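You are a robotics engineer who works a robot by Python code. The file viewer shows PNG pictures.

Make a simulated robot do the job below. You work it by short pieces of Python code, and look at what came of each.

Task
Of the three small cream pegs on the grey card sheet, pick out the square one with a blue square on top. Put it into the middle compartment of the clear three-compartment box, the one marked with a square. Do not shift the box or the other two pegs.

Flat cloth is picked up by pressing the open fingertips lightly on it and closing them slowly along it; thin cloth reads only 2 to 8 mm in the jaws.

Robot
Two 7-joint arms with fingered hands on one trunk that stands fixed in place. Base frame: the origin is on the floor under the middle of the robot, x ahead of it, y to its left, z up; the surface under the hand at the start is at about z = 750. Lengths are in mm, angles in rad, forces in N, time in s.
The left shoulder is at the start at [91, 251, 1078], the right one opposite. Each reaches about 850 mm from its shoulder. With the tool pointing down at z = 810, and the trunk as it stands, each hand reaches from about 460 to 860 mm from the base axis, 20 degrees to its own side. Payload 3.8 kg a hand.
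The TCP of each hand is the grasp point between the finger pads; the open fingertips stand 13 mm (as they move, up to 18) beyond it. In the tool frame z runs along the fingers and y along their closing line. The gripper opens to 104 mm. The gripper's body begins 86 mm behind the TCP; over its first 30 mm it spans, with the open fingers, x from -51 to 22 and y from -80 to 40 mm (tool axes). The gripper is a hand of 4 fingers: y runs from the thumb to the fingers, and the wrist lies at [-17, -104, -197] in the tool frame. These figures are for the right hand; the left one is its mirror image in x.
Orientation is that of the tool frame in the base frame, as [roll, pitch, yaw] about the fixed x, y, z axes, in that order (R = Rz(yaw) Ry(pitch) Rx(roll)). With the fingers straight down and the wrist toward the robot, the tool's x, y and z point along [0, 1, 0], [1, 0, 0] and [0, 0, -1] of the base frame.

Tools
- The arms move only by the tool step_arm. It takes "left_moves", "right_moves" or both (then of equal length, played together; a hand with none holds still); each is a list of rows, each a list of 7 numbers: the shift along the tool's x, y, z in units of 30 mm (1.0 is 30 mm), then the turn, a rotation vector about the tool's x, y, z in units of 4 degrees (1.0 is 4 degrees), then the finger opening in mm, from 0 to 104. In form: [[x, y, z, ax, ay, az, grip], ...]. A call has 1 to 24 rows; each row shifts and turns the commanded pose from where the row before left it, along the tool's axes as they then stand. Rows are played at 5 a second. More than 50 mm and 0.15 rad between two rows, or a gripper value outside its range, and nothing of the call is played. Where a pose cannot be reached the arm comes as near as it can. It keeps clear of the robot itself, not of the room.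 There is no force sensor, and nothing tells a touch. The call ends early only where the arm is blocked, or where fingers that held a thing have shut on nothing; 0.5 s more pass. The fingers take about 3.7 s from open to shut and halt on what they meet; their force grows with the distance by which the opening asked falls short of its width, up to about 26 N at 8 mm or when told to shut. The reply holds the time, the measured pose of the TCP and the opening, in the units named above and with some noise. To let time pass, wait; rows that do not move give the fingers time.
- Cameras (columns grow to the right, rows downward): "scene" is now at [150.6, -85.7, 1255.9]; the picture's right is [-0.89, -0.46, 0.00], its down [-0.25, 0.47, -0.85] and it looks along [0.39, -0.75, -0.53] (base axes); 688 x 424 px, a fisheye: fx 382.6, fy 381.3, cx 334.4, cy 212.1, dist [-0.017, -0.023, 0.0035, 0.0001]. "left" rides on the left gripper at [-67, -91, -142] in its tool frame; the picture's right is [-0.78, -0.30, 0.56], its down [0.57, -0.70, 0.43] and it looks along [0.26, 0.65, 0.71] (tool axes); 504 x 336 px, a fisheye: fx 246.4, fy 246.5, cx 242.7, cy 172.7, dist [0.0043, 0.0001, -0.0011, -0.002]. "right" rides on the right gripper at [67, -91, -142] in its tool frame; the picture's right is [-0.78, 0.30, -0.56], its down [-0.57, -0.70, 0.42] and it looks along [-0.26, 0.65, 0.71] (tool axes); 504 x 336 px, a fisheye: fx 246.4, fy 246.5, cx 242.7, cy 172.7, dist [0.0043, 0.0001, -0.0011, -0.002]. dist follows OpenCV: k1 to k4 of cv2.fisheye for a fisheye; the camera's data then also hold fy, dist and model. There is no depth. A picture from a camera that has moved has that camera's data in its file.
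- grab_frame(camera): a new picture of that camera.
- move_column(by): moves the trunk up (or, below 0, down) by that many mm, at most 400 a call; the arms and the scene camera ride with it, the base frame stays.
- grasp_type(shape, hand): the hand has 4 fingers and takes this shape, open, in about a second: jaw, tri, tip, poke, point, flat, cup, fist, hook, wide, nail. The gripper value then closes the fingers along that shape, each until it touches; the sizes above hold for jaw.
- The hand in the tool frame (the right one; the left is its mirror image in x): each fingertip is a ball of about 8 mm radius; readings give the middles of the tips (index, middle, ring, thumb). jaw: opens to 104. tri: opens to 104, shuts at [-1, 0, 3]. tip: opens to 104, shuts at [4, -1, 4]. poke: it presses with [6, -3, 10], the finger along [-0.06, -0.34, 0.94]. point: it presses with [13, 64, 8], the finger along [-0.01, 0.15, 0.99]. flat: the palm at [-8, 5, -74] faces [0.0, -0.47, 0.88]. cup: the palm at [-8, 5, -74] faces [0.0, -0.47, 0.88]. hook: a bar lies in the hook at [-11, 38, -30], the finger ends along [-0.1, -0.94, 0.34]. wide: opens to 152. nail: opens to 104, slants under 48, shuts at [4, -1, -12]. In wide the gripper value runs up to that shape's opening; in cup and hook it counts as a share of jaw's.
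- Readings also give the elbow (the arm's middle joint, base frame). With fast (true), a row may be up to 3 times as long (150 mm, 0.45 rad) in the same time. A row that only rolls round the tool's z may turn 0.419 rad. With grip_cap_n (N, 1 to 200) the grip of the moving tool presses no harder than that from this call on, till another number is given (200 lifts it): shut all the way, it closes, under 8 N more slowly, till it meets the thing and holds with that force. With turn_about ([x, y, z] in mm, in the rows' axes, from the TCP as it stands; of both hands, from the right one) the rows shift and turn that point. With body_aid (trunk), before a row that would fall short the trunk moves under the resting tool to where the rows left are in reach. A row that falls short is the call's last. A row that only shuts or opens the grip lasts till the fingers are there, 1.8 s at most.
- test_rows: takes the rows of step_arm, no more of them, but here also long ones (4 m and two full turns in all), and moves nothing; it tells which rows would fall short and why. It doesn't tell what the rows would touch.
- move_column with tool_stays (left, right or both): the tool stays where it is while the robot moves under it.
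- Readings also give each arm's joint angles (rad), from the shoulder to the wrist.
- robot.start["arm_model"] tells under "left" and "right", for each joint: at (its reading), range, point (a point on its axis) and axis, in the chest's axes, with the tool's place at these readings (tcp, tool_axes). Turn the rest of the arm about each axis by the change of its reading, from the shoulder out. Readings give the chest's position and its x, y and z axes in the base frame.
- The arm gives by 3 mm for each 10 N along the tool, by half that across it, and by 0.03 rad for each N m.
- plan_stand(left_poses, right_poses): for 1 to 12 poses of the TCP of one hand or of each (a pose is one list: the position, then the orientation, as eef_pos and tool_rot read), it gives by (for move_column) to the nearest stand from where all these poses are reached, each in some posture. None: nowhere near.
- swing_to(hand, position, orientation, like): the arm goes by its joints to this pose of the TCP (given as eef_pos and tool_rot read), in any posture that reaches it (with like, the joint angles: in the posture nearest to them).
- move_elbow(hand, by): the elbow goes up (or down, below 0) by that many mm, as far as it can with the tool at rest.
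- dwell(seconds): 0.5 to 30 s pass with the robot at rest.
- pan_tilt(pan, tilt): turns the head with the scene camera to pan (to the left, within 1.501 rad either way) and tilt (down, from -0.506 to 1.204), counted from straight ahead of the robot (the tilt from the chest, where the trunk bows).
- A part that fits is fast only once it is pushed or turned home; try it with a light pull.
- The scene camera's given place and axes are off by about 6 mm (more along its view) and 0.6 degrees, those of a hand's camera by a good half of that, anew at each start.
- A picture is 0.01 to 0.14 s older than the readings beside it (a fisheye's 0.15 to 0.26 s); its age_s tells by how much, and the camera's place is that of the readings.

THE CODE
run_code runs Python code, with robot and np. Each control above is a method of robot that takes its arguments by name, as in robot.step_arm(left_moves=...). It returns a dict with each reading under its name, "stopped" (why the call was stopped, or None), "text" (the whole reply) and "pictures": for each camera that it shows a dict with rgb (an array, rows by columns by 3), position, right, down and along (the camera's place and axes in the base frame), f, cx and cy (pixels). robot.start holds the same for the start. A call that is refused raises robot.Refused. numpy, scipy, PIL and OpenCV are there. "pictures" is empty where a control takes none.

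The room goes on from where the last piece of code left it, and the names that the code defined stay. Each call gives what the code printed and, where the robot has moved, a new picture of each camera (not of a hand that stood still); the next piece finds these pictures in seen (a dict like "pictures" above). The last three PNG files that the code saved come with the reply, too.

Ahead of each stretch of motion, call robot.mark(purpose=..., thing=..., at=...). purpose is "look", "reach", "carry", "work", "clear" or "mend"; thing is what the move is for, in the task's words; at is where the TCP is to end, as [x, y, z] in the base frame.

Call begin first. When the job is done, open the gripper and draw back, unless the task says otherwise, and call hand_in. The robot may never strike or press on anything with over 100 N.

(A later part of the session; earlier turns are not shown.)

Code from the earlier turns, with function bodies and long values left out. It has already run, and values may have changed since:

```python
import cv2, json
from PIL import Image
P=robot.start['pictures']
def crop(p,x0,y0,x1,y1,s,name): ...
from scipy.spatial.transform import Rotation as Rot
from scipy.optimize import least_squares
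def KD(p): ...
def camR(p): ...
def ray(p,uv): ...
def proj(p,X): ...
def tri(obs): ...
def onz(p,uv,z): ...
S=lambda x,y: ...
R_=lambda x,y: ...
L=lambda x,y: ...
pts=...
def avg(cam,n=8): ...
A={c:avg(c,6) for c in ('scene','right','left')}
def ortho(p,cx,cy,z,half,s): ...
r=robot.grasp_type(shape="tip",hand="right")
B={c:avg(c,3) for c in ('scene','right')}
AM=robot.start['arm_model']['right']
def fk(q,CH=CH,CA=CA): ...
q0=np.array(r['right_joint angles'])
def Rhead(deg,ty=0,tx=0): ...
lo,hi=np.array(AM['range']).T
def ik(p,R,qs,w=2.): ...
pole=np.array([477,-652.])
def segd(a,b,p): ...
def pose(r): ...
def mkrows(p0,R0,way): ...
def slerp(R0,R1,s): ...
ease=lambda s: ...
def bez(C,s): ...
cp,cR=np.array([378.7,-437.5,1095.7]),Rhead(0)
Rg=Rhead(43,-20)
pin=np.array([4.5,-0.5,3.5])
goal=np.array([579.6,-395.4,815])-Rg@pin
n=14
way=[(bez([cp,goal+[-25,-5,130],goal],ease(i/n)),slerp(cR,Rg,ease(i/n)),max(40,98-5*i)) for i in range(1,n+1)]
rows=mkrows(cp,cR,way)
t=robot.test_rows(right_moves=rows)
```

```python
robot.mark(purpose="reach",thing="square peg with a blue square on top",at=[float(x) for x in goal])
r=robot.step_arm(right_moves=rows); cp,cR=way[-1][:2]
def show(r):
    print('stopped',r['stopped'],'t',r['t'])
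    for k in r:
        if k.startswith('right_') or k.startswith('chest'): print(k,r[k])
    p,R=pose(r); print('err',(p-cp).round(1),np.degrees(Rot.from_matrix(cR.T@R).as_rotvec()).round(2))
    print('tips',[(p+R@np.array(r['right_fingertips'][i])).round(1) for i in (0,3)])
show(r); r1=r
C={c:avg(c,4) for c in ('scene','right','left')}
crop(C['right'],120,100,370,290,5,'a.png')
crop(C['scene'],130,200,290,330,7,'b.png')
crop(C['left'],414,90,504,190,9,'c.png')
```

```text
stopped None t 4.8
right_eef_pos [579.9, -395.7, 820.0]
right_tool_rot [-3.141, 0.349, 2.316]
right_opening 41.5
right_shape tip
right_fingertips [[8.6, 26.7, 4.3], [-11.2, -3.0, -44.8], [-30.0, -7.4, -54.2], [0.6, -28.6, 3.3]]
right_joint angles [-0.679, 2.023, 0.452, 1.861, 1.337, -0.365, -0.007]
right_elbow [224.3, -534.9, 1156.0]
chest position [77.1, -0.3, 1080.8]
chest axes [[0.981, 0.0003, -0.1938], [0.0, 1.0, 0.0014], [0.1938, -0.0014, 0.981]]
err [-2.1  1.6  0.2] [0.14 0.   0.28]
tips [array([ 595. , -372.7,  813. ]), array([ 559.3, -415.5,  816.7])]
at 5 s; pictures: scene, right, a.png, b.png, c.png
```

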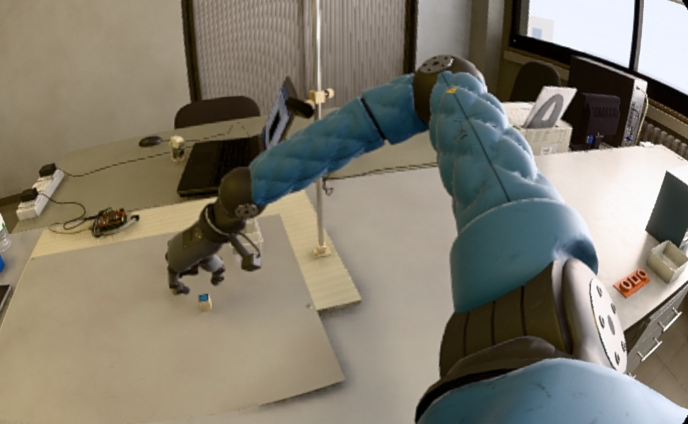

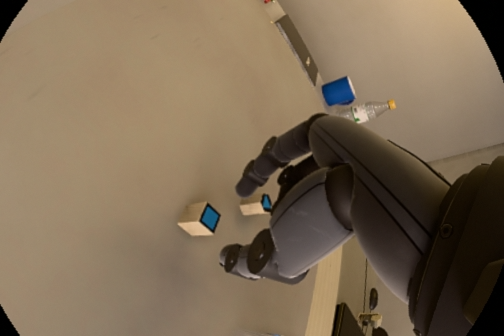

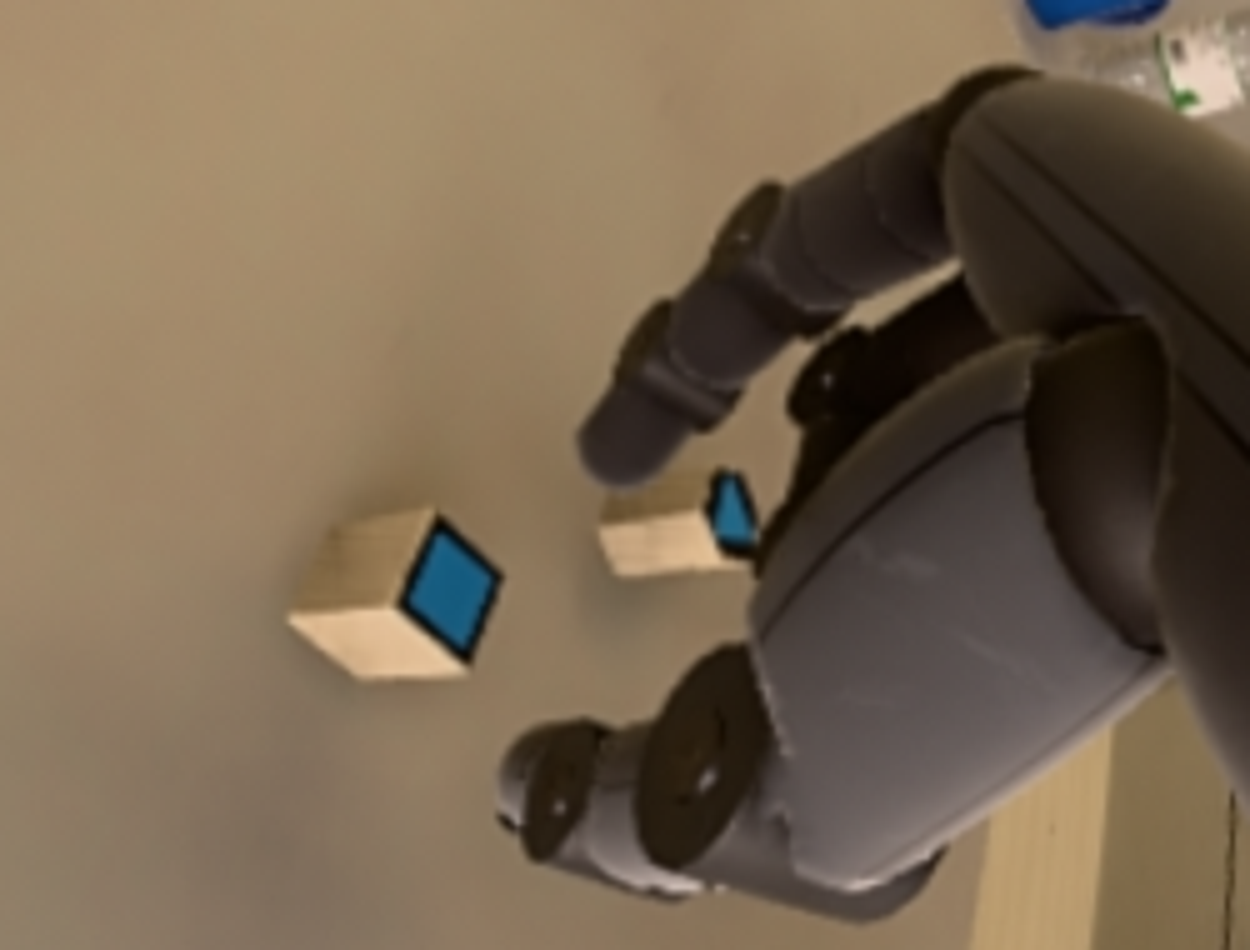

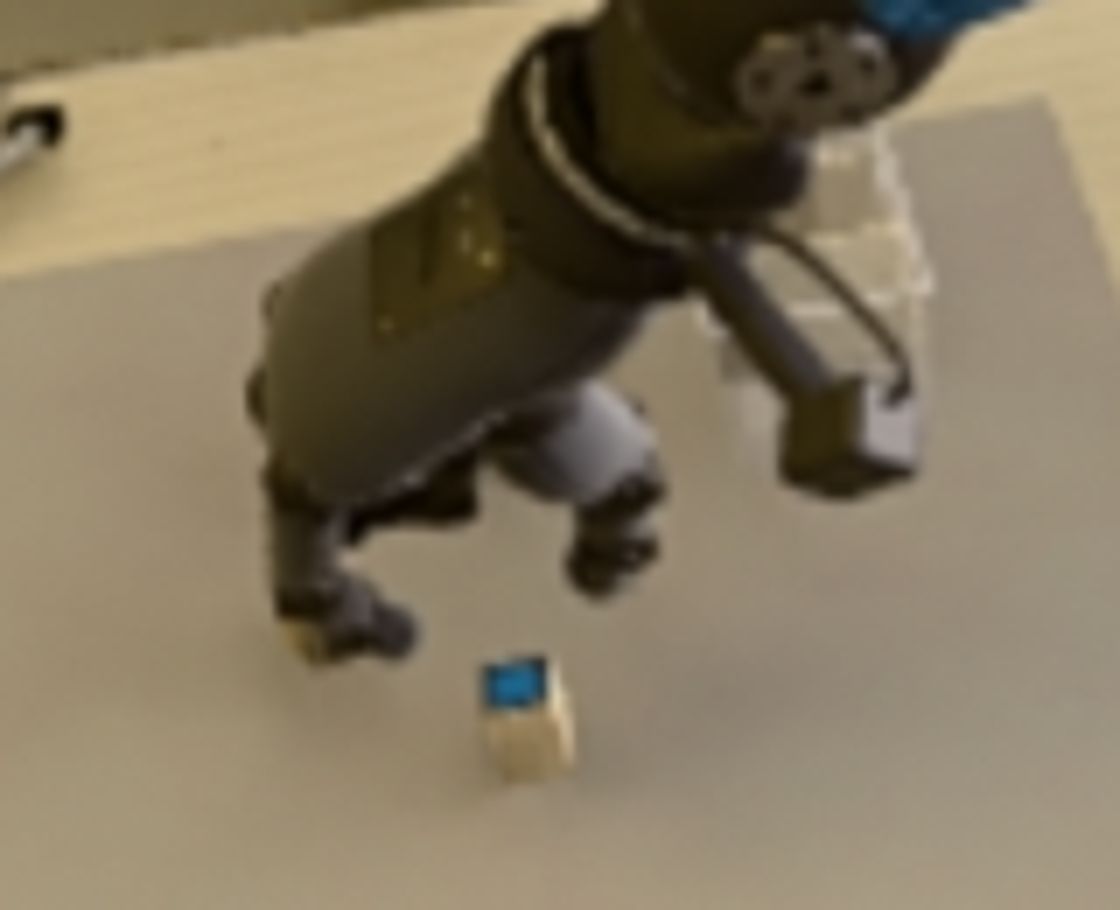

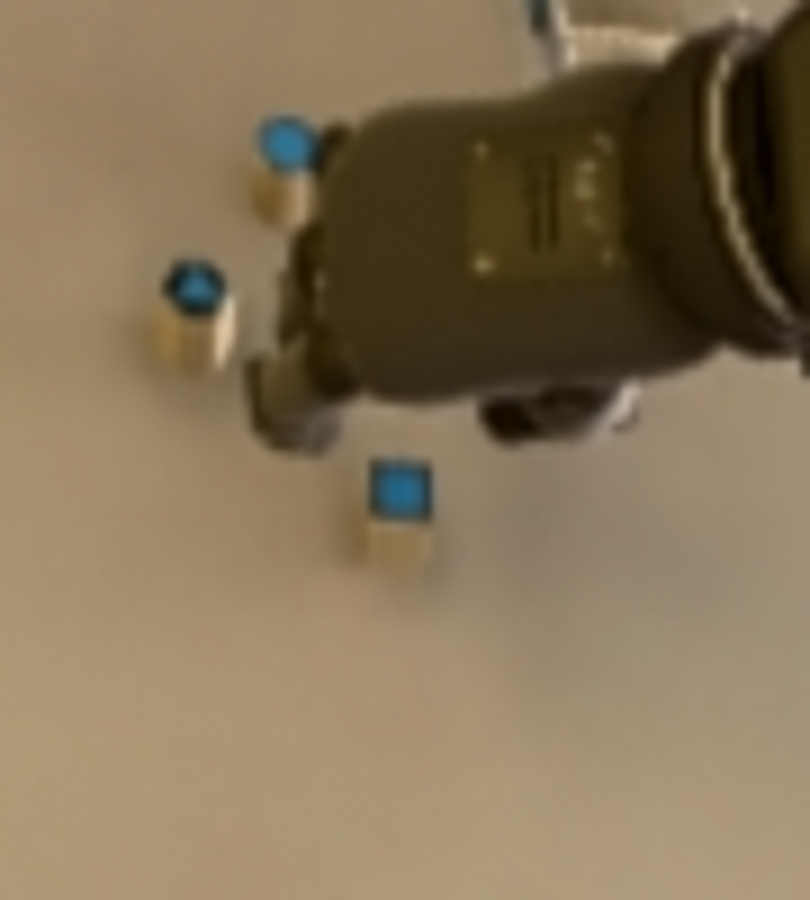

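```python
def over(p,box,s,name,balls=(),lines=(),pts=()):
    x0,y0,x1,y1=box
    im=np.array(Image.fromarray(p['rgb']).crop(box).resize((int((x1-x0)*s),int((y1-y0)*s)),Image.BICUBIC))
    f=lambda X:((proj(p,X)+.5-[x0,y0])*s)
    for X,rad in balls:
        u=f(X)[0]; cv2.circle(im,tuple(np.round(u).astype(int)),int(round(rad/np.linalg.norm(X-p['position'])*p['f']*s)),(0,255,0),1,cv2.LINE_AA)
    for a,b in lines:
        u=f(np.linspace(a,b,12)); cv2.polylines(im,[np.round(u).astype(np.int32)],False,(255,0,0),1,cv2.LINE_AA)
    for X in pts:
        cv2.drawMarker(im,tuple(np.round(f(X)[0]).astype(int)),(255,0,0),cv2.MARKER_CROSS,9,1)
    Image.fromarray(im).save(name)
def tips(r):
    p,R=pose(r); return [p+R@np.array(r['right_fingertips'][i]) for i in (0,3)]
def cube(c,yaw,w,l,h):
    u=np.array([np.cos(yaw),np.sin(yaw),0]);v=np.array([-u[1],u[0],0])
    T=[np.array(c)+a*u*w/2+b*v*l/2 for a,b in ((1,1),(1,-1),(-1,-1),(-1,1))]
    return np.array(T+[x-[0,0,h] for x in T])
def edges(V): return [(V[i],V[(i+1)%4]) for i in range(4)]+[(V[4+i],V[4+(i+1)%4]) for i in range(4)]+[(V[i],V[i+4]) for i in range(4)]
V=cube([579.6,-395.4,782.4],np.radians(43),18,18,30)
over(C['right'],(165,170,275,280),10,'a.png',balls=[(x,8) for x in tips(r)],pts=V)
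crop(C['scene'],265,60,365,150,10,'b.png')
crop(C['right'],330,280,410,336,12,'c.png')
```

```text
at 5 s; pictures: a.png, b.png, c.png
```

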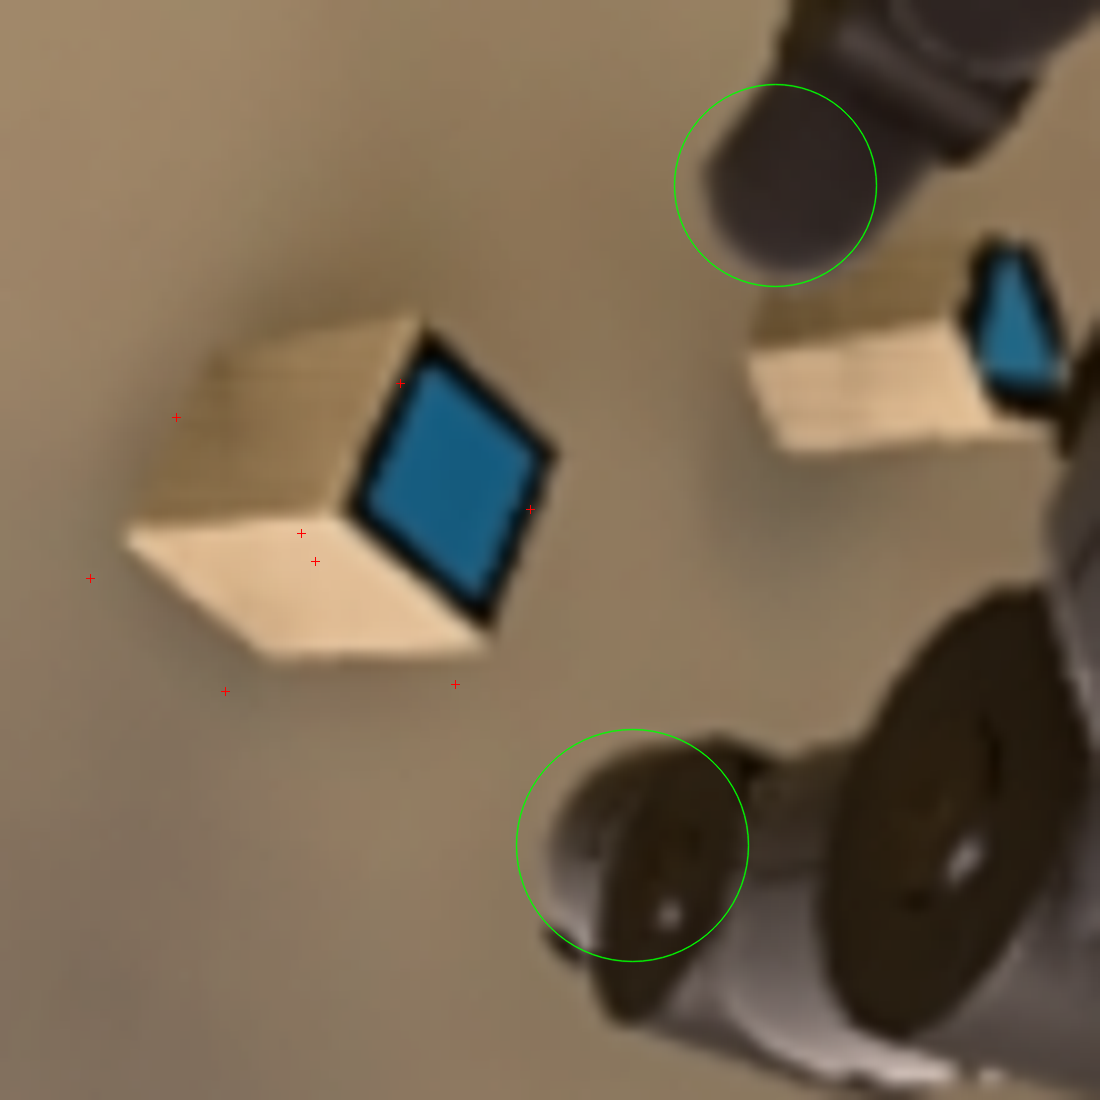

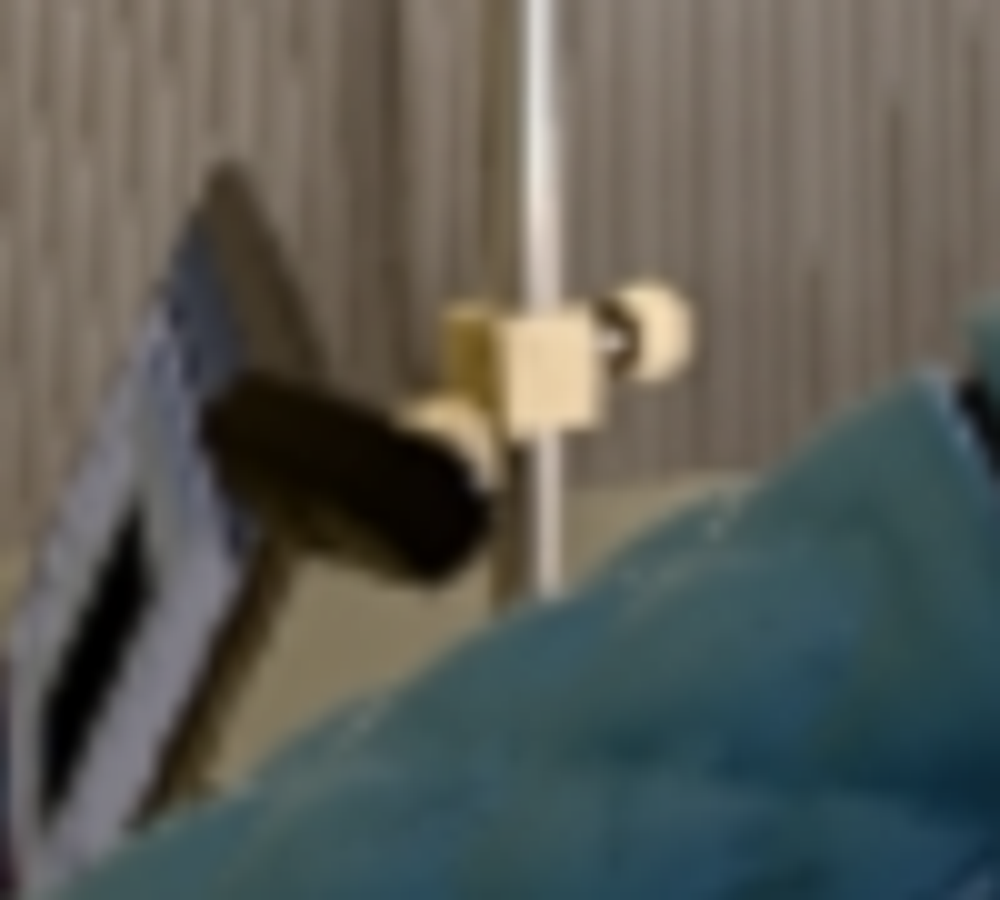

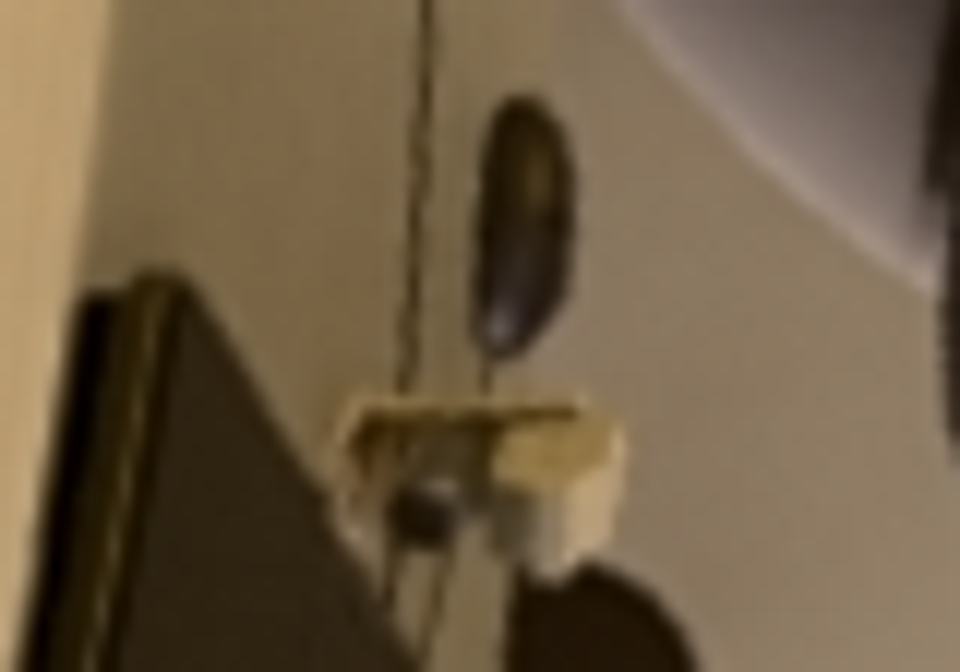

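```python
def corr(p,e):
    Rc=camR(p); U,_,Vt=np.linalg.svd(Rc); Rc=U@Vt
    q=dict(p); q['position']=p['position']+Rc@e[:3]; R2=Rc@Rot.from_rotvec(np.radians(e[3:])).as_matrix()
    q['right'],q['down'],q['along']=R2.T; return q
def blue(p,uv,w=6):
    x,y=int(round(uv[0])),int(round(uv[1])); a=p['rgb'][y-w:y+w+1,x-w:x+w+1].astype(float)
    m=np.clip(a[...,2]-a[...,0]-10,0,None); yy,xx=np.mgrid[y-w:y+w+1,x-w:x+w+1]
    return np.array([(m*xx).sum(),(m*yy).sum()])/m.sum()
cams=['scene','right','left']
obs=[] # (cam, picture, key, uv, sigma)
for k in ('sq','hex','rnd'):
    for c,o in zip(cams,pts[k]): obs.append((c,A[c],k,blue(A[c],o[1]),.25))
for k,i in (('box fl',0),('box fr',1),('box nr',2),('box nl',3)):
    for o in pts[k]:
        c=[c for c in cams if P[c] is o[0]][0]; obs.append((c,A[c],('box',i),o[1],.5))
cc=lambda x,y,x0,y0,s:np.array([x0+x/s-.5,y0+y/s-.5])
pv=(proj(C['right'],V)+.5-[165,170])*10
for a,b in [((400,383),(424,314)),((530,509),(561,453)),((455,684),(491,643)),((315,561),(341,512)),((176,417),(212,358)),((90,578),(122,535)),((225,691),(268,660))]:
    i=int(np.argmin(np.linalg.norm(pv-a,axis=1))); obs.append(('right',C['right'],('peg',i),cc(*b,165,170,10),.6))
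obs.append(('right',C['right'],'sq',blue(C['right'],cc(452,482,165,170,10),16),.3))
obs.append(('right',C['right'],'hex',blue(C['right'],cc(1015,330,165,170,10),10),.6))
t1=tips(r1)
obs+= [('right',C['right'],t1[0],cc(795,181,165,170,10),1.),('right',C['right'],t1[1],cc(652,850,165,170,10),1.2),
       ('scene',C['scene'],t1[0],cc(388,632,130,200,7),.8),('scene',C['scene'],t1[1],cc(597,568,130,200,7),.8)]
def unpack(x):
    E=dict(zip(cams,x[:18].reshape(3,6)))
    M={'sq':x[18:21],'hex':x[21:24],'rnd':x[24:27]}
    for i,v in enumerate(cube(x[18:21],np.radians(x[27]),x[28],x[28],x[29])): M[('peg',i)]=v
    for i,v in enumerate(cube(x[30:33],np.radians(x[33]),x[34],x[35],55)): M[('box',i)]=v
    return E,M
def res(x):
    E,M=unpack(x); out=[]
    for c,p,k,uv,s in obs:
        X=k if isinstance(k,np.ndarray) else M[k]
        out+=list((proj(corr(p,E[c]),X)[0]-uv)/s)
    out+=list(E['scene']/[4,4,7,.45,.45,.45])+list(E['right']/[2,2,3.5,.25,.25,.25])+list(E['left']/[2,2,3.5,.25,.25,.25])
    return np.array(out)
x0=np.r_[np.zeros(18),579.6,-395.4,782.4,664.9,-396.5,781.7,679.8,-457,782.7,43,18,30,631,-585,808,-43,130,64]
s=least_squares(res,x0); X=s.x; sd=np.sqrt(np.diag(np.linalg.inv(s.jac.T@s.jac)))
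np.set_printoptions(suppress=True,linewidth=160)
print(X[:18].reshape(3,6).round(2));print(X[18:].round(1));print(sd[18:].round(1));print(s.fun.round(1))
E,M=unpack(X)
sc=corr(C['scene'],E['scene'])
print('pole',onz(sc,(321.5,251),X[20]-X[29]+4))
for z in (1060,1070,1080,1090):
    print(z,[onz(sc,cc(*u,265,60,10),z).round() for u in ((265,440),(430,515),(450,440),(545,370))])
```

```text
[[ 1.25 -3.36  0.04  0.01  0.08  0.57]
 [ 0.02  0.74 -0.04  0.1  -0.6  -0.07]
 [-0.47  1.09  1.15 -0.07 -0.11  0.14]]
[ 574.5 -391.   789.2  657.6 -391.7  790.2  673.1 -451.4  790.    44.8   18.6   27.   625.6 -578.2  814.8  -43.2  128.2   63.4]
[1.7 0.6 1.8 2.  0.7 1.6 2.3 1.1 2.1 1.  0.4 0.7 2.4 2.  2.6 0.4 1.4 0.8]
[-0.  -0.2 -0.6  0.2 -0.4  0.3 -0.6 -0.2 -0.2  0.   0.4  0.1 -0.1 -0.1 -0.1  0.2 -0.1 -0.   0.1  0.2  0.4 -0.3 -0.2 -1.3 -0.4  0.9 -0.   0.9  0.7 -0.4 -0.4
 -0.2  0.1  0.4  0.8  0.1  0.1 -0.8  0.1 -0.6 -0.1  0.7  0.7 -0.1 -0.5  0.1 -1.1  0.2 -0.2 -0.2 -0.1 -0.2  0.2 -1.1  0.9  0.4 -0.2  0.4  0.6 -0.   0.3 -1.
  0.6 -0.2  0.   0.6  0.3 -0.8  0.   0.   0.2  1.3  0.   0.4 -0.   0.4 -2.4 -0.3 -0.2  0.5  0.3 -0.3 -0.4  0.5]
pole [ 467.73259852 -636.85890213  766.13308802]
1060 [array([ 553., -682., 1060.]), array([ 497., -651., 1060.]), array([ 520., -696., 1060.]), array([ 530., -751., 1060.])]
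1070 [array([ 533., -653., 1070.]), array([ 480., -623., 1070.]), array([ 501., -666., 1070.]), array([ 511., -717., 1070.])]
1080 [array([ 513., -623., 1080.]), array([ 462., -595., 1080.]), array([ 483., -635., 1080.]), array([ 492., -684., 1080.])]
1090 [array([ 492., -593., 1090.]), array([ 445., -566., 1090.]), array([ 464., -605., 1090.]), array([ 473., -651., 1090.])]
at 5 s; pictures: none, as the robot has not moved
```

```python
from PIL import ImageDraw
def tiles(lst,name,w=12,s=10,cols=6):
    n=2*w*s; W=Image.new('RGB',(n*cols,n*((len(lst)+cols-1)//cols)))
    for i,(lab,p,(u,v)) in enumerate(lst):
        im=Image.fromarray(p['rgb']).crop((u-w,v-w,u+w,v+w)).resize((n,n),Image.BICUBIC)
        d=ImageDraw.Draw(im); d.text((3,3),f'{i} {lab}',fill=(255,0,0)); d.rectangle((0,0,n-1,n-1),outline=(0,0,0))
        W.paste(im,((i%cols)*n,(i//cols)*n))
    W.save(name)
LM=[('tack1',A['scene'],(309,305)),('tack1',A['right'],(176,265)),('tack2',A['right'],(129,37)),('tack2',A['left'],(286,155)),
('board1',A['scene'],(361,300)),('board1',A['right'],(188,312)),('sheet1',A['scene'],(344,380)),('sheet1',A['right'],(94,292)),
('cap',A['left'],(251,31)),('cap',C['right'],(392,104)),('mouse',A['scene'],(150,141)),('mouse',C['right'],(373,299)),
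('nb1',A['right'],(185,40)),('nb1',A['left'],(290,99)),('nb1',C['right'],(314,84)),('nb2',A['right'],(181,18)),('nb2',A['left'],(258,101)),('nb2',C['right'],(319,74)),
('nb3',A['right'],(131,29)),('nb3',A['left'],(270,151)),('nb3',C['right'],(276,22)),('nb4',A['right'],(132,8)),('nb4',A['left'],(238,147)),('nb4',C['right'],(286,14))]
tiles(LM,'a.png')
over(corr(A['scene'],E['scene']),(230,90,380,180),8,'b.png',balls=[(x,7.5) for x in tips(robot.start)])
over(corr(C['left'],E['left']),(430,115,500,165),16,'c.png',balls=[(x,7.5) for x in t1],pts=[M[('peg',i)] for i in range(8)])
```

```text
at 5 s; pictures: a.png, b.png, c.png
```

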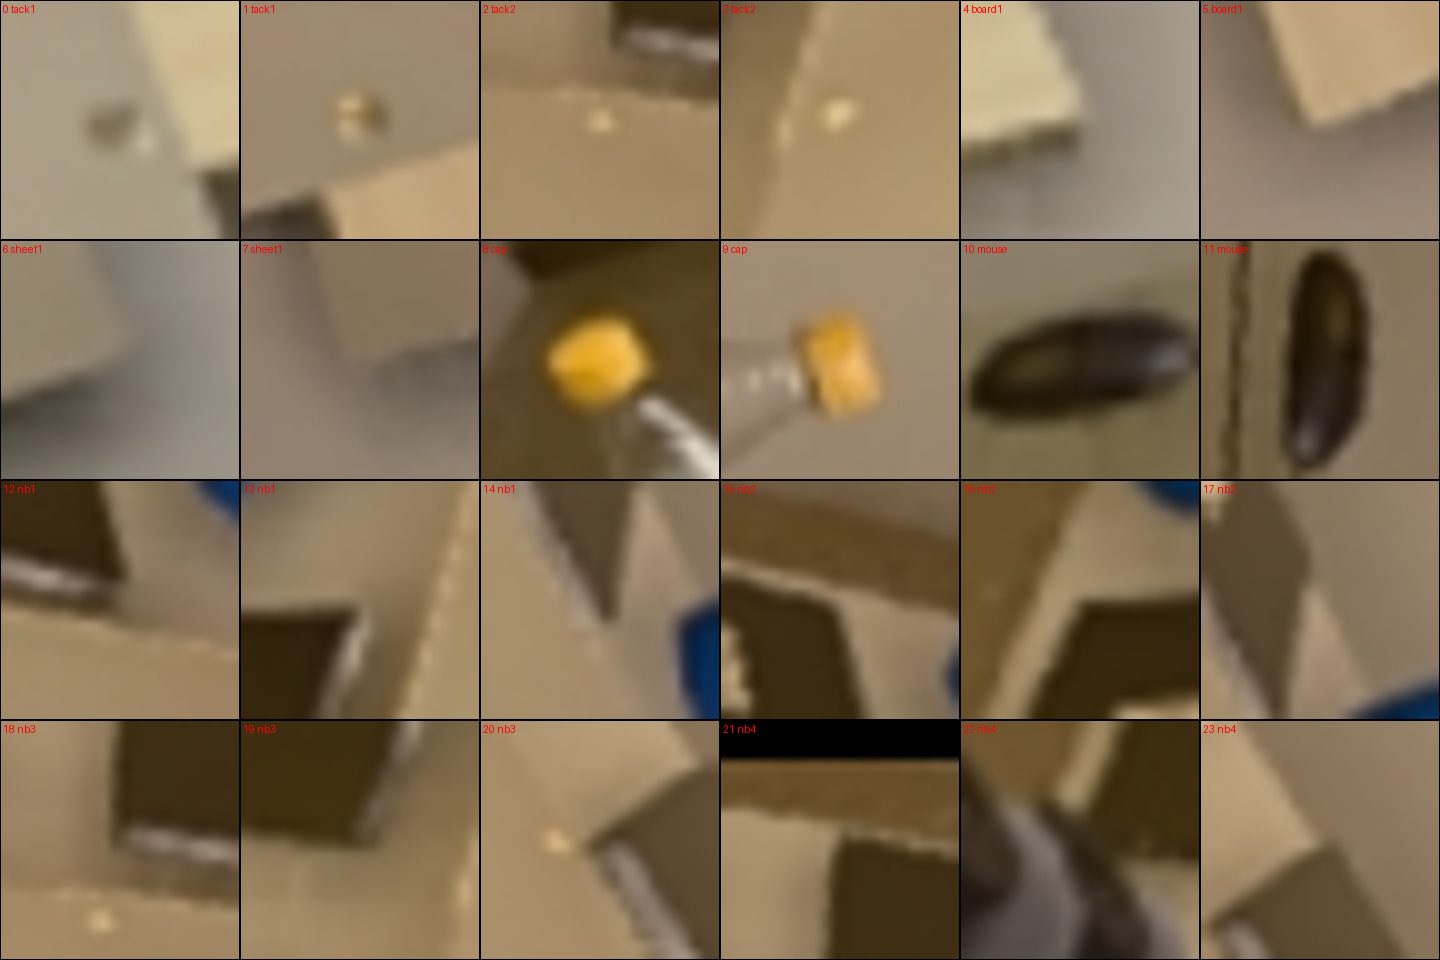

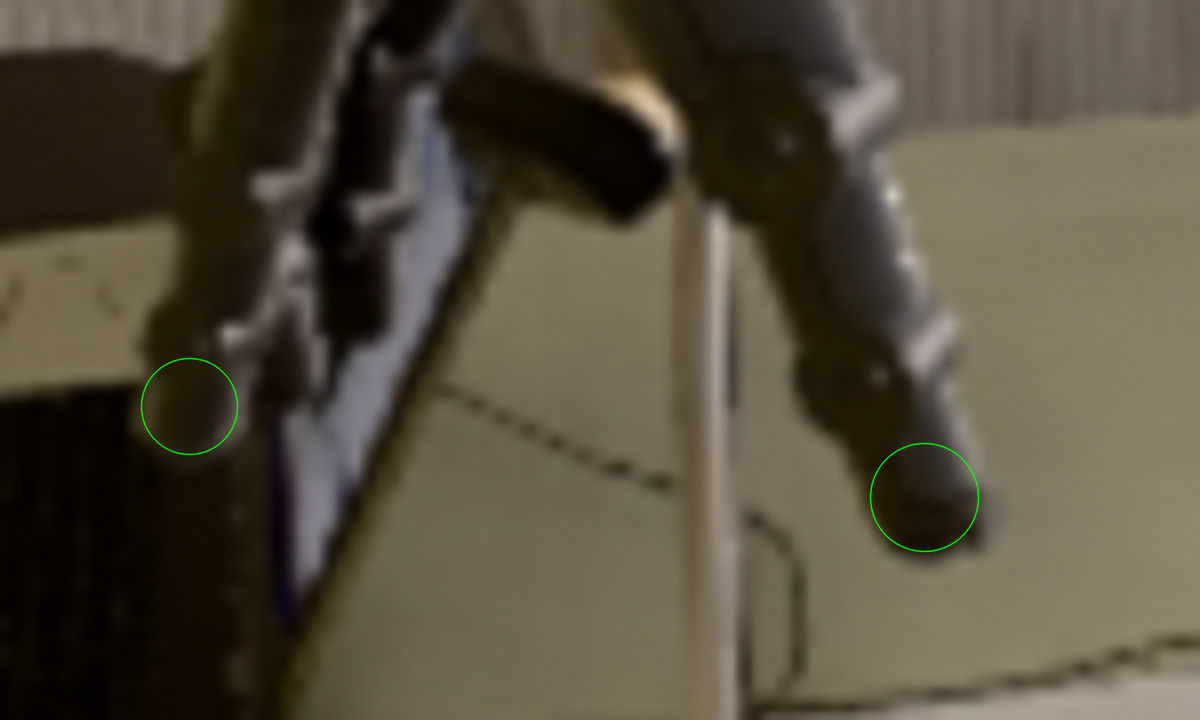

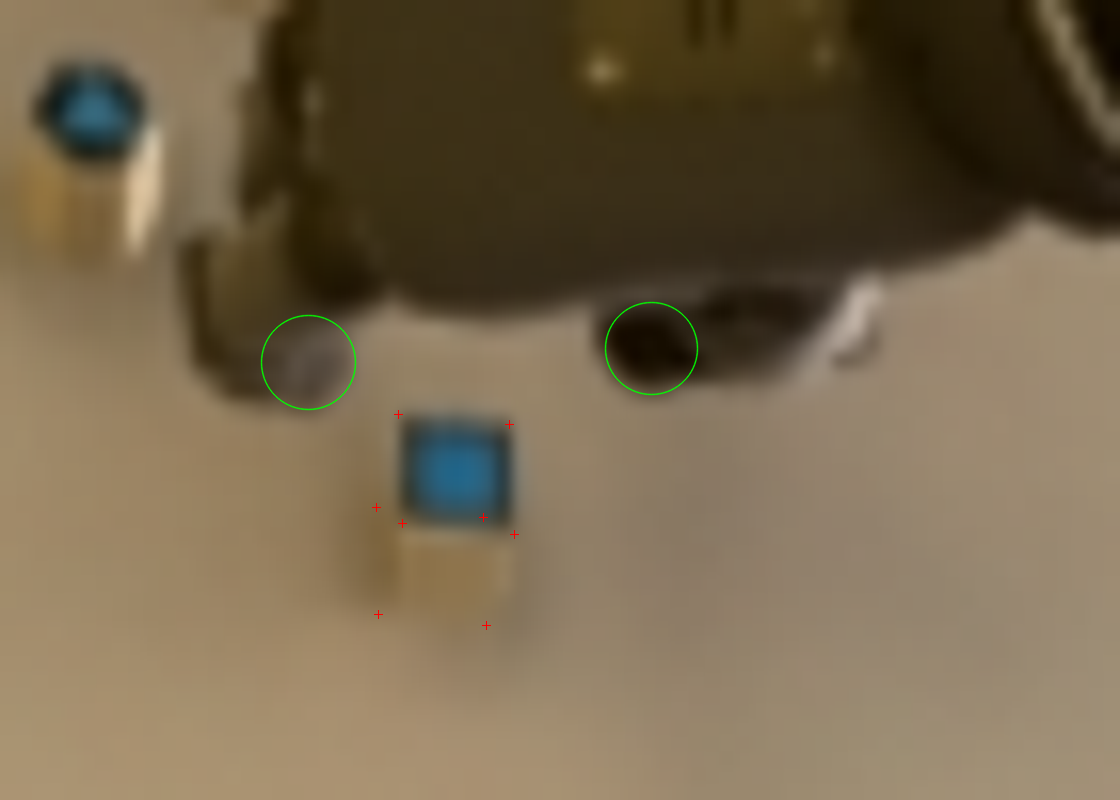

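```python
def tl(i,x,y,LM=LM,w=12,s=10,cols=6):
    n=2*w*s; lab,p,(u,v)=LM[i]
    c=[c for c in cams for D in (A,C) if D[c] is p][0]
    return c,p,np.array([u-w+(x-(i%cols)*n)/s-.5,v-w+(y-(i//cols)*n)/s-.5])
free={'tack1':[(0,122,130),(1,360,117)],'tack2':[(2,601,121),(3,838,114),(20,556,841)],'board1':[(4,1090,118),(5,1315,128)],
'sheet1':[(6,133,352),(7,345,364)],'cap':[(8,599,362),(9,840,365)],'mouse':[(10,1083,367),(11,1326,360)],
'nb1':[(12,128,583),(13,362,606),(14,614,628)],'nb2':[(15,838,603),(16,1081,601),(17,1312,560)],
'nb3':[(18,112,820),(19,352,846),(20,612,832)],'nb4':[(21,837,833),(23,1332,843)]}
F0={}
for k,l in free.items():
    o=[tl(*a) for a in l]; F0[k]=tri([(corr(p,E[c]),uv) for c,p,uv in o])[0]
    for c,p,uv in o: obs.append((c,p,k,uv,{'mouse':1,'sheet1':.8,'tack1':.4,'tack2':.4}.get(k,.6)))
t0=tips(robot.start)
obs+=[('scene',A['scene'],t0[0],cc(187,411,230,90,8),1.),('scene',A['scene'],t0[1],cc(926,506,230,90,8),1.),
('left',C['left'],t1[0],cc(300,360,430,115,16),.7),('left',C['left'],t1[1],cc(642,341,430,115,16),.6)]
FK_=list(F0)
un0=unpack
def unpack(x):
    E,M=un0(x)
    for i,k in enumerate(FK_): M[k]=x[36+3*i:39+3*i]
    return E,M
s=least_squares(res,np.r_[X,np.concatenate([F0[k] for k in FK_])]); X2=s.x; sd=np.sqrt(np.diag(np.linalg.inv(s.jac.T@s.jac)))
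print(X2[:18].reshape(3,6).round(2));print(X2[18:36].round(1));print(sd[18:36].round(1));print(s.fun.round(1))
E,M=unpack(X2)
for k in FK_: print(k,M[k].round(1))
```

```text
[[ 0.78 -4.49 -0.49 -0.02  0.16  0.46]
 [-0.21  0.47 -0.59  0.02 -0.58 -0.16]
 [-0.78  1.24 -1.2  -0.11 -0.17  0.16]]
[ 573.3 -391.   790.   656.6 -391.8  790.7  672.1 -451.5  790.3   44.9   18.6   26.9  624.5 -578.   815.6  -43.1  128.    63.3]
[1.2 0.5 1.3 1.3 0.7 1.3 1.6 1.  1.7 1.  0.4 0.6 1.7 1.5 2.  0.4 1.2 0.8]
[ 0.1 -0.2 -0.7 -0.2 -0.4  0.1 -0.5 -0.1 -0.2 -0.3  0.5  0.1 -0.  -0.1 -0.1  0.1 -0.1  0.   0.1  0.1  0.3 -0.3 -0.1 -1.2 -0.4  0.8 -0.1  1.   0.8 -0.3 -0.5
 -0.2  0.   0.4  0.9  0.1  0.1 -0.9  0.  -0.7 -0.1  0.7  0.6 -0.1 -0.6  0.1 -1.2  0.2 -0.2 -0.3 -0.1 -0.2  0.2 -1.1  0.8  0.5 -0.3  0.5  0.7 -0.1  0.4 -1.2
  0.2 -0.1 -0.3  0.8 -0.8 -0.1 -0.1  0.9 -0.9  0.5 -0.2  0.   0.7  0.3  0.3 -0.  -0.  -0.4  0.3  0.   0.1 -0.4  0.  -0.  -0.  -0.   0.1 -0.1 -0.1 -0.2 -0.1
  0.  -0.1  0.4  0.3  0.2  0.1  0.2 -0.1  0.1  0.1 -0.1  0.2  0.7 -0.3 -0.4 -0.1 -0.4  0.1 -0.  -0.1 -0.1  0.3 -0.  -0.2 -0.3  0.2 -0.1  0.3  0.4  0.2 -1.1
 -0.1 -0.1  0.3  1.  -0.1  0.2 -0.2  0.1 -2.3 -0.6 -0.4  0.6 -0.3 -0.4 -0.7  0.6]
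tack1 [ 411.7 -488.4  765. ]
tack2 [886.8 -12.2 762.1]
board1 [ 336.2 -552.4  758.1]
sheet1 [ 282.7 -374.2  770.7]
cap [1321.3 -187.6  953.2]
mouse [1488.9 -971.7  741. ]
nb1 [1076.9 -130.8  761.1]
nb2 [1192.   -33.1  757.1]
nb3 [943.9  29.7 755.8]
nb4 [1056.   125.3  756. ]
at 5 s; pictures: none, as the robot has not moved
```

```python
yp=np.array([6.8,33.4,0.9]);yp/=np.linalg.norm(yp);zp=np.array([0,0,1.])-yp[2]*yp;zp/=np.linalg.norm(zp)
Rp=np.c_[np.cross(yp,zp),yp,zp]; pin=np.array([4.2,-0.7,3.75])
Rg=Rhead(45,-24)@Rp.T
goal=np.array([573.5,-391,784.8])-Rg@pin
mp,mR=pose(r); n=5
way=[(bez([mp,goal+[0,0,18],goal],ease(i/n)),slerp(mR,Rg,ease(min(1,i/(n-1)))),[40,36,33,33,33][i-1]) for i in range(1,n+1)]
rows=mkrows(mp,mR,way)
robot.mark(purpose="reach",thing="square peg with a blue square on top",at=[float(x) for x in goal])
r=robot.step_arm(right_moves=rows); cp,cR=way[-1][:2]; show(r); r2=r
D={c:avg(c,4) for c in cams}
PV=np.array([M[('peg',i)] for i in range(8)])
over(corr(D['right'],E['right']),(190,150,310,290),8,'a.png',balls=[(x,7.5) for x in tips(r)],pts=PV)
over(corr(D['scene'],E['scene']),(160,260,250,330),12,'b.png',balls=[(x,7.5) for x in tips(r)],pts=PV)
over(corr(D['left'],E['left']),(430,120,500,170),16,'c.png',balls=[(x,7.5) for x in tips(r)],pts=PV)
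print(np.mean(tips(r),0))
```

```text
stopped None t 6.3
right_eef_pos [574.4, -393.7, 791.2]
right_tool_rot [3.03, 0.405, 2.149]
right_opening 31.6
right_shape tip
right_fingertips [[8.9, 22.3, 3.8], [-10.8, -3.1, -46.0], [-30.0, -7.4, -54.2], [0.1, -24.9, 3.4]]
right_joint angles [-0.935, 1.901, 0.663, 1.951, 0.614, -0.45, 0.63]
right_elbow [210.9, -551.3, 1111.9]
chest position [74.6, -1.8, 1083.6]
chest axes [[0.9816, 0.0002, -0.1909], [0.0001, 1.0, 0.0014], [0.1909, -0.0014, 0.9816]]
err [-0.6 -0.9  1.2] [-0.11  0.05 -0.6 ]
tips [array([ 589.1, -374.9,  786.5]), array([ 555.3, -409. ,  785.5])]
[ 572.19501131 -391.95158497  786.00566946]
at 6 s; pictures: scene, right, a.png, b.png, c.png
```

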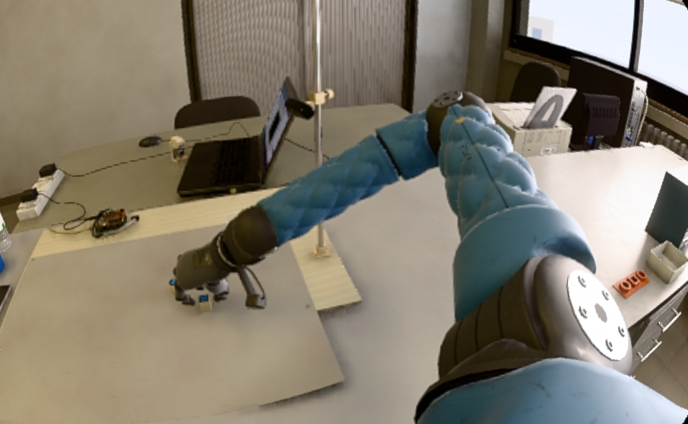

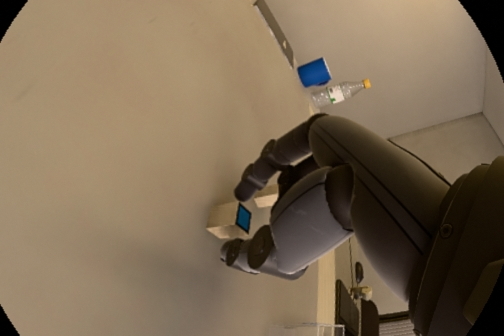

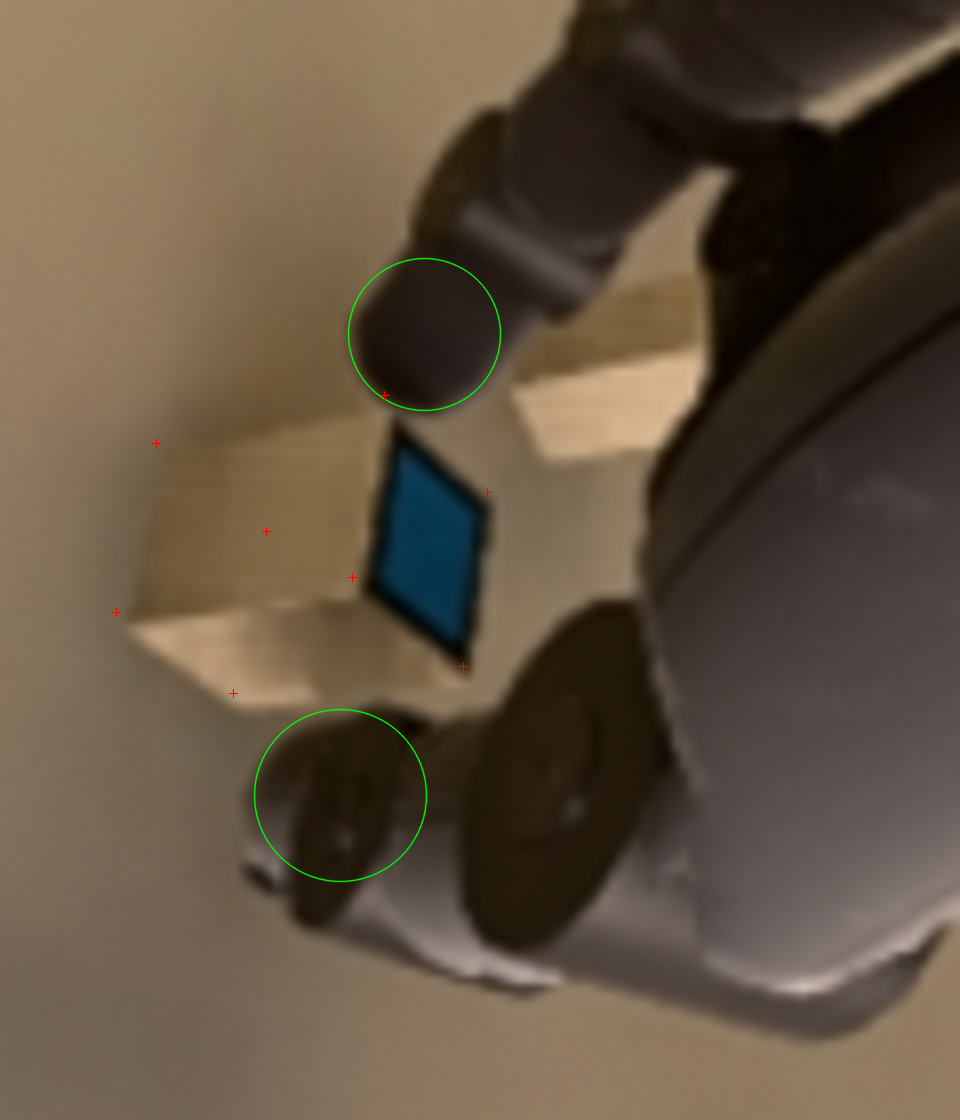

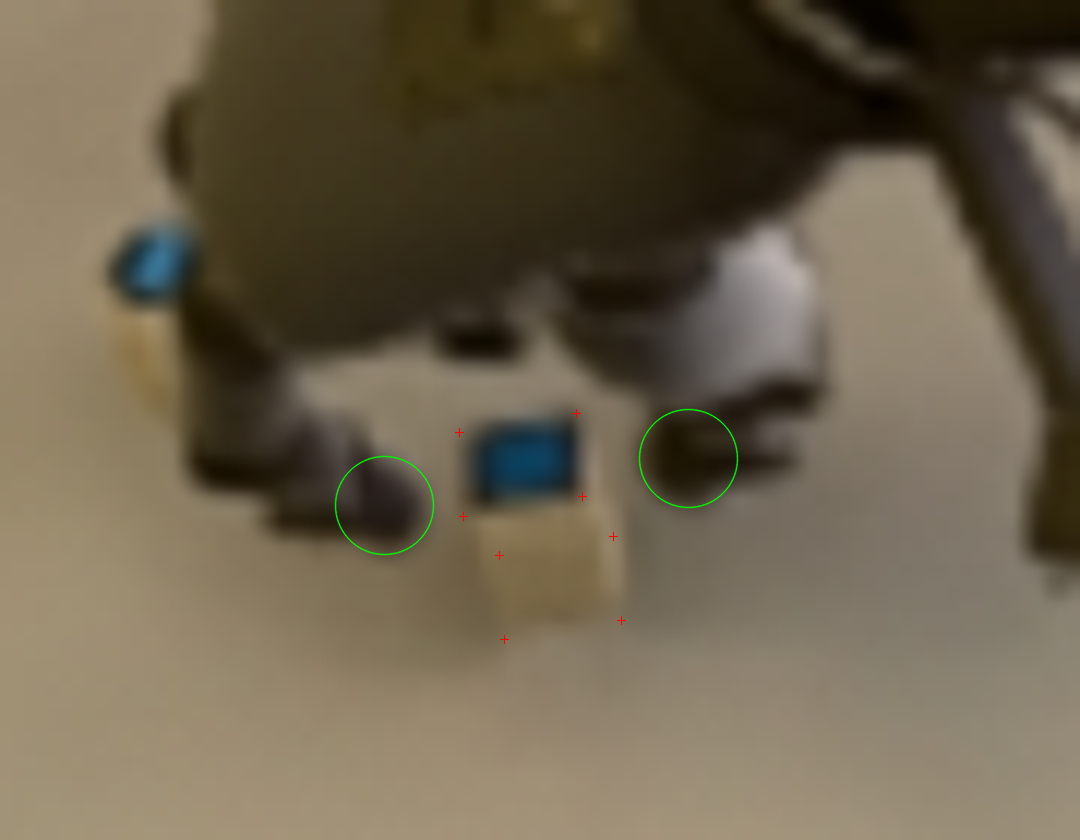

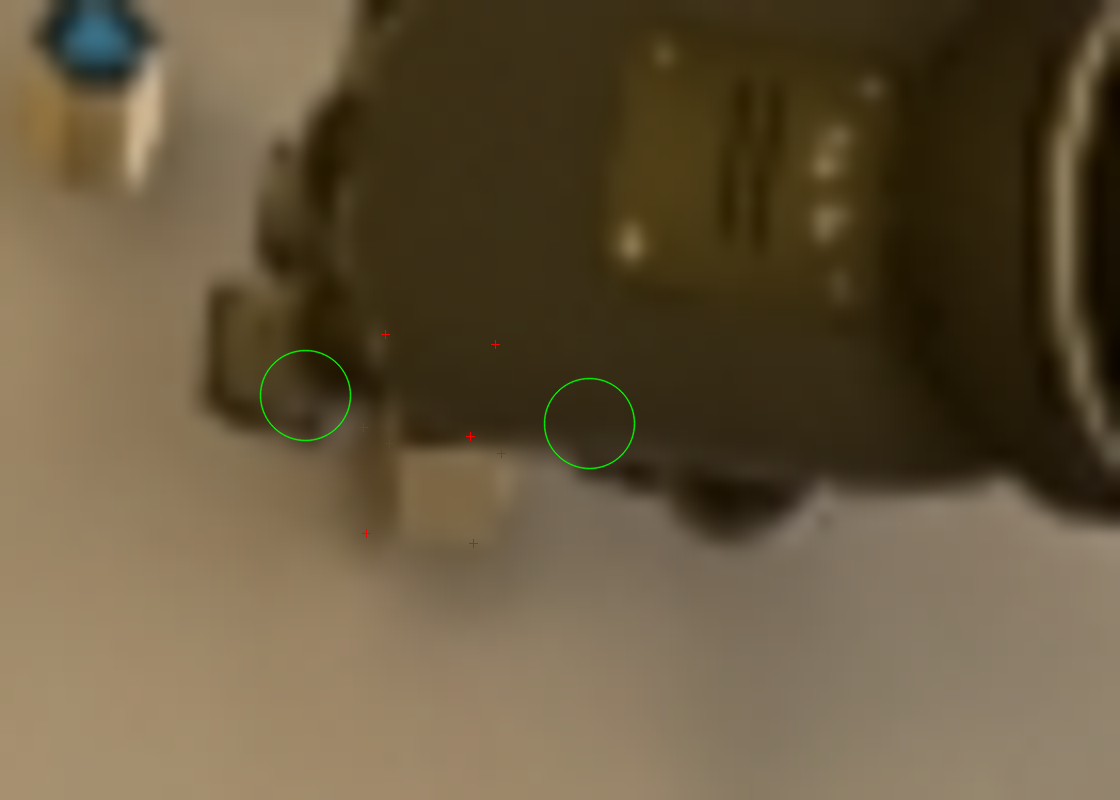

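```python
g=robot.grab_frame(camera='right'); print(g['text'])
for c in cams: print(c,D[c]['position'],C[c]['position'])
dr,ds=corr(D['right'],E['right']),corr(D['scene'],E['scene'])
Xp,e=tri([(dr,blue(dr,cc(428,545,190,150,8),16)),(ds,blue(ds,cc(525,463,160,260,12)))]);print(Xp,e)
p,R=pose(r); print('cam in tool',R.T@(D['right']['position']-p), pose(r1)[1].T@(C['right']['position']-pose(r1)[0]))
print(R.T@camR(D['right']),pose(r1)[1].T@camR(C['right']))
```

```text
taken
scene [ 149.2  -85.6 1259.1] [ 151.   -85.5 1256.4]
right [ 423.8 -357.5  884.5] [ 437.7 -376.2  929.4]
left [ 406.3  -82.3 1340.1] [ 407.2  -81.  1339.2]
[ 572.74724387 -392.07511843  790.36478092] [array([-0.2, -0.1]), array([ 0. , -0.1])]
cam in tool [  66.74876022  -91.18275466 -141.15947812] [  66.6729913   -91.36985101 -140.62614464]
[[-0.77680135 -0.5711219  -0.26545144]
 [ 0.29484711 -0.70215792  0.64812978]
 [-0.55655291  0.42519309  0.71375163]] [[-0.77618877 -0.57267404 -0.26360663]
 [ 0.29664162 -0.70074428  0.64890859]
 [-0.55638258  0.42547038  0.71381333]]
at 6 s; pictures: none, as the robot has not moved
```

```python
mp,mR=pose(r)
goal=mp+[0.4,-0.1,-0.8]
rows=mkrows(mp,mR,[(goal,mR,26),(goal,mR,0)])
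robot.mark(purpose="reach",thing="square peg with a blue square on top",at=[float(x) for x in goal])
r=robot.step_arm(right_moves=rows,grip_cap_n=7); cp,cR=goal,mR; show(r); r3=r; print(r['text'][:300])
G={c:avg(c,3) for c in cams}
over(corr(G['right'],E['right']),(190,150,310,290),8,'a.png',balls=[(x,7.5) for x in tips(r)],pts=PV+Xp-M['sq'])
over(corr(G['scene'],E['scene']),(160,260,250,330),12,'b.png',balls=[(x,7.5) for x in tips(r)],pts=PV+Xp-M['sq'])
BV=np.array([M[('box',i)] for i in range(8)])
over(corr(G['right'],E['right']),(260,300,360,336),12,'c.png',pts=BV)
```

```text
stopped None t 8.2
right_eef_pos [575.2, -393.9, 791.1]
right_tool_rot [3.03, 0.405, 2.149]
right_opening 17.4
right_shape tip
right_fingertips [[7.7, 14.7, 3.6], [-11.2, -2.8, -51.0], [-30.3, -7.1, -60.2], [-0.5, -15.2, 2.6]]
right_joint angles [-0.942, 1.902, 0.667, 1.948, 0.611, -0.447, 0.634]
right_elbow [212.1, -552.1, 1112.7]
chest position [75.0, -1.8, 1083.4]
chest axes [[0.9815, 0.0003, -0.1913], [0.0, 1.0, 0.0014], [0.1913, -0.0013, 0.9815]]
err [ 0.4 -0.1  0.7] [0. 0. 0.]
tips [array([ 584.3, -380.4,  786.3]), array([ 564. , -403.8,  787.4])]
t: 8.2
left_eef_pos: [497.9, -15.2, 1197.6]
left_tool_rot: [-3.139, -0.002, 1.571]
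left_opening: 103.6
left_shape: jaw
left_fingertips: [[-11.9, 59.2, 3.2], [10.9, 59.6, 4.2], [35.5, 60.5, 0.7], [0.3, -60.1, 0.6]]
left_joint angles: [2.215, 0.094, -1.079, 1.471, 1.309, -2.014, 1.271]
left_elbow: [37
at 8 s; pictures: scene, right, a.png, b.png, c.png
```

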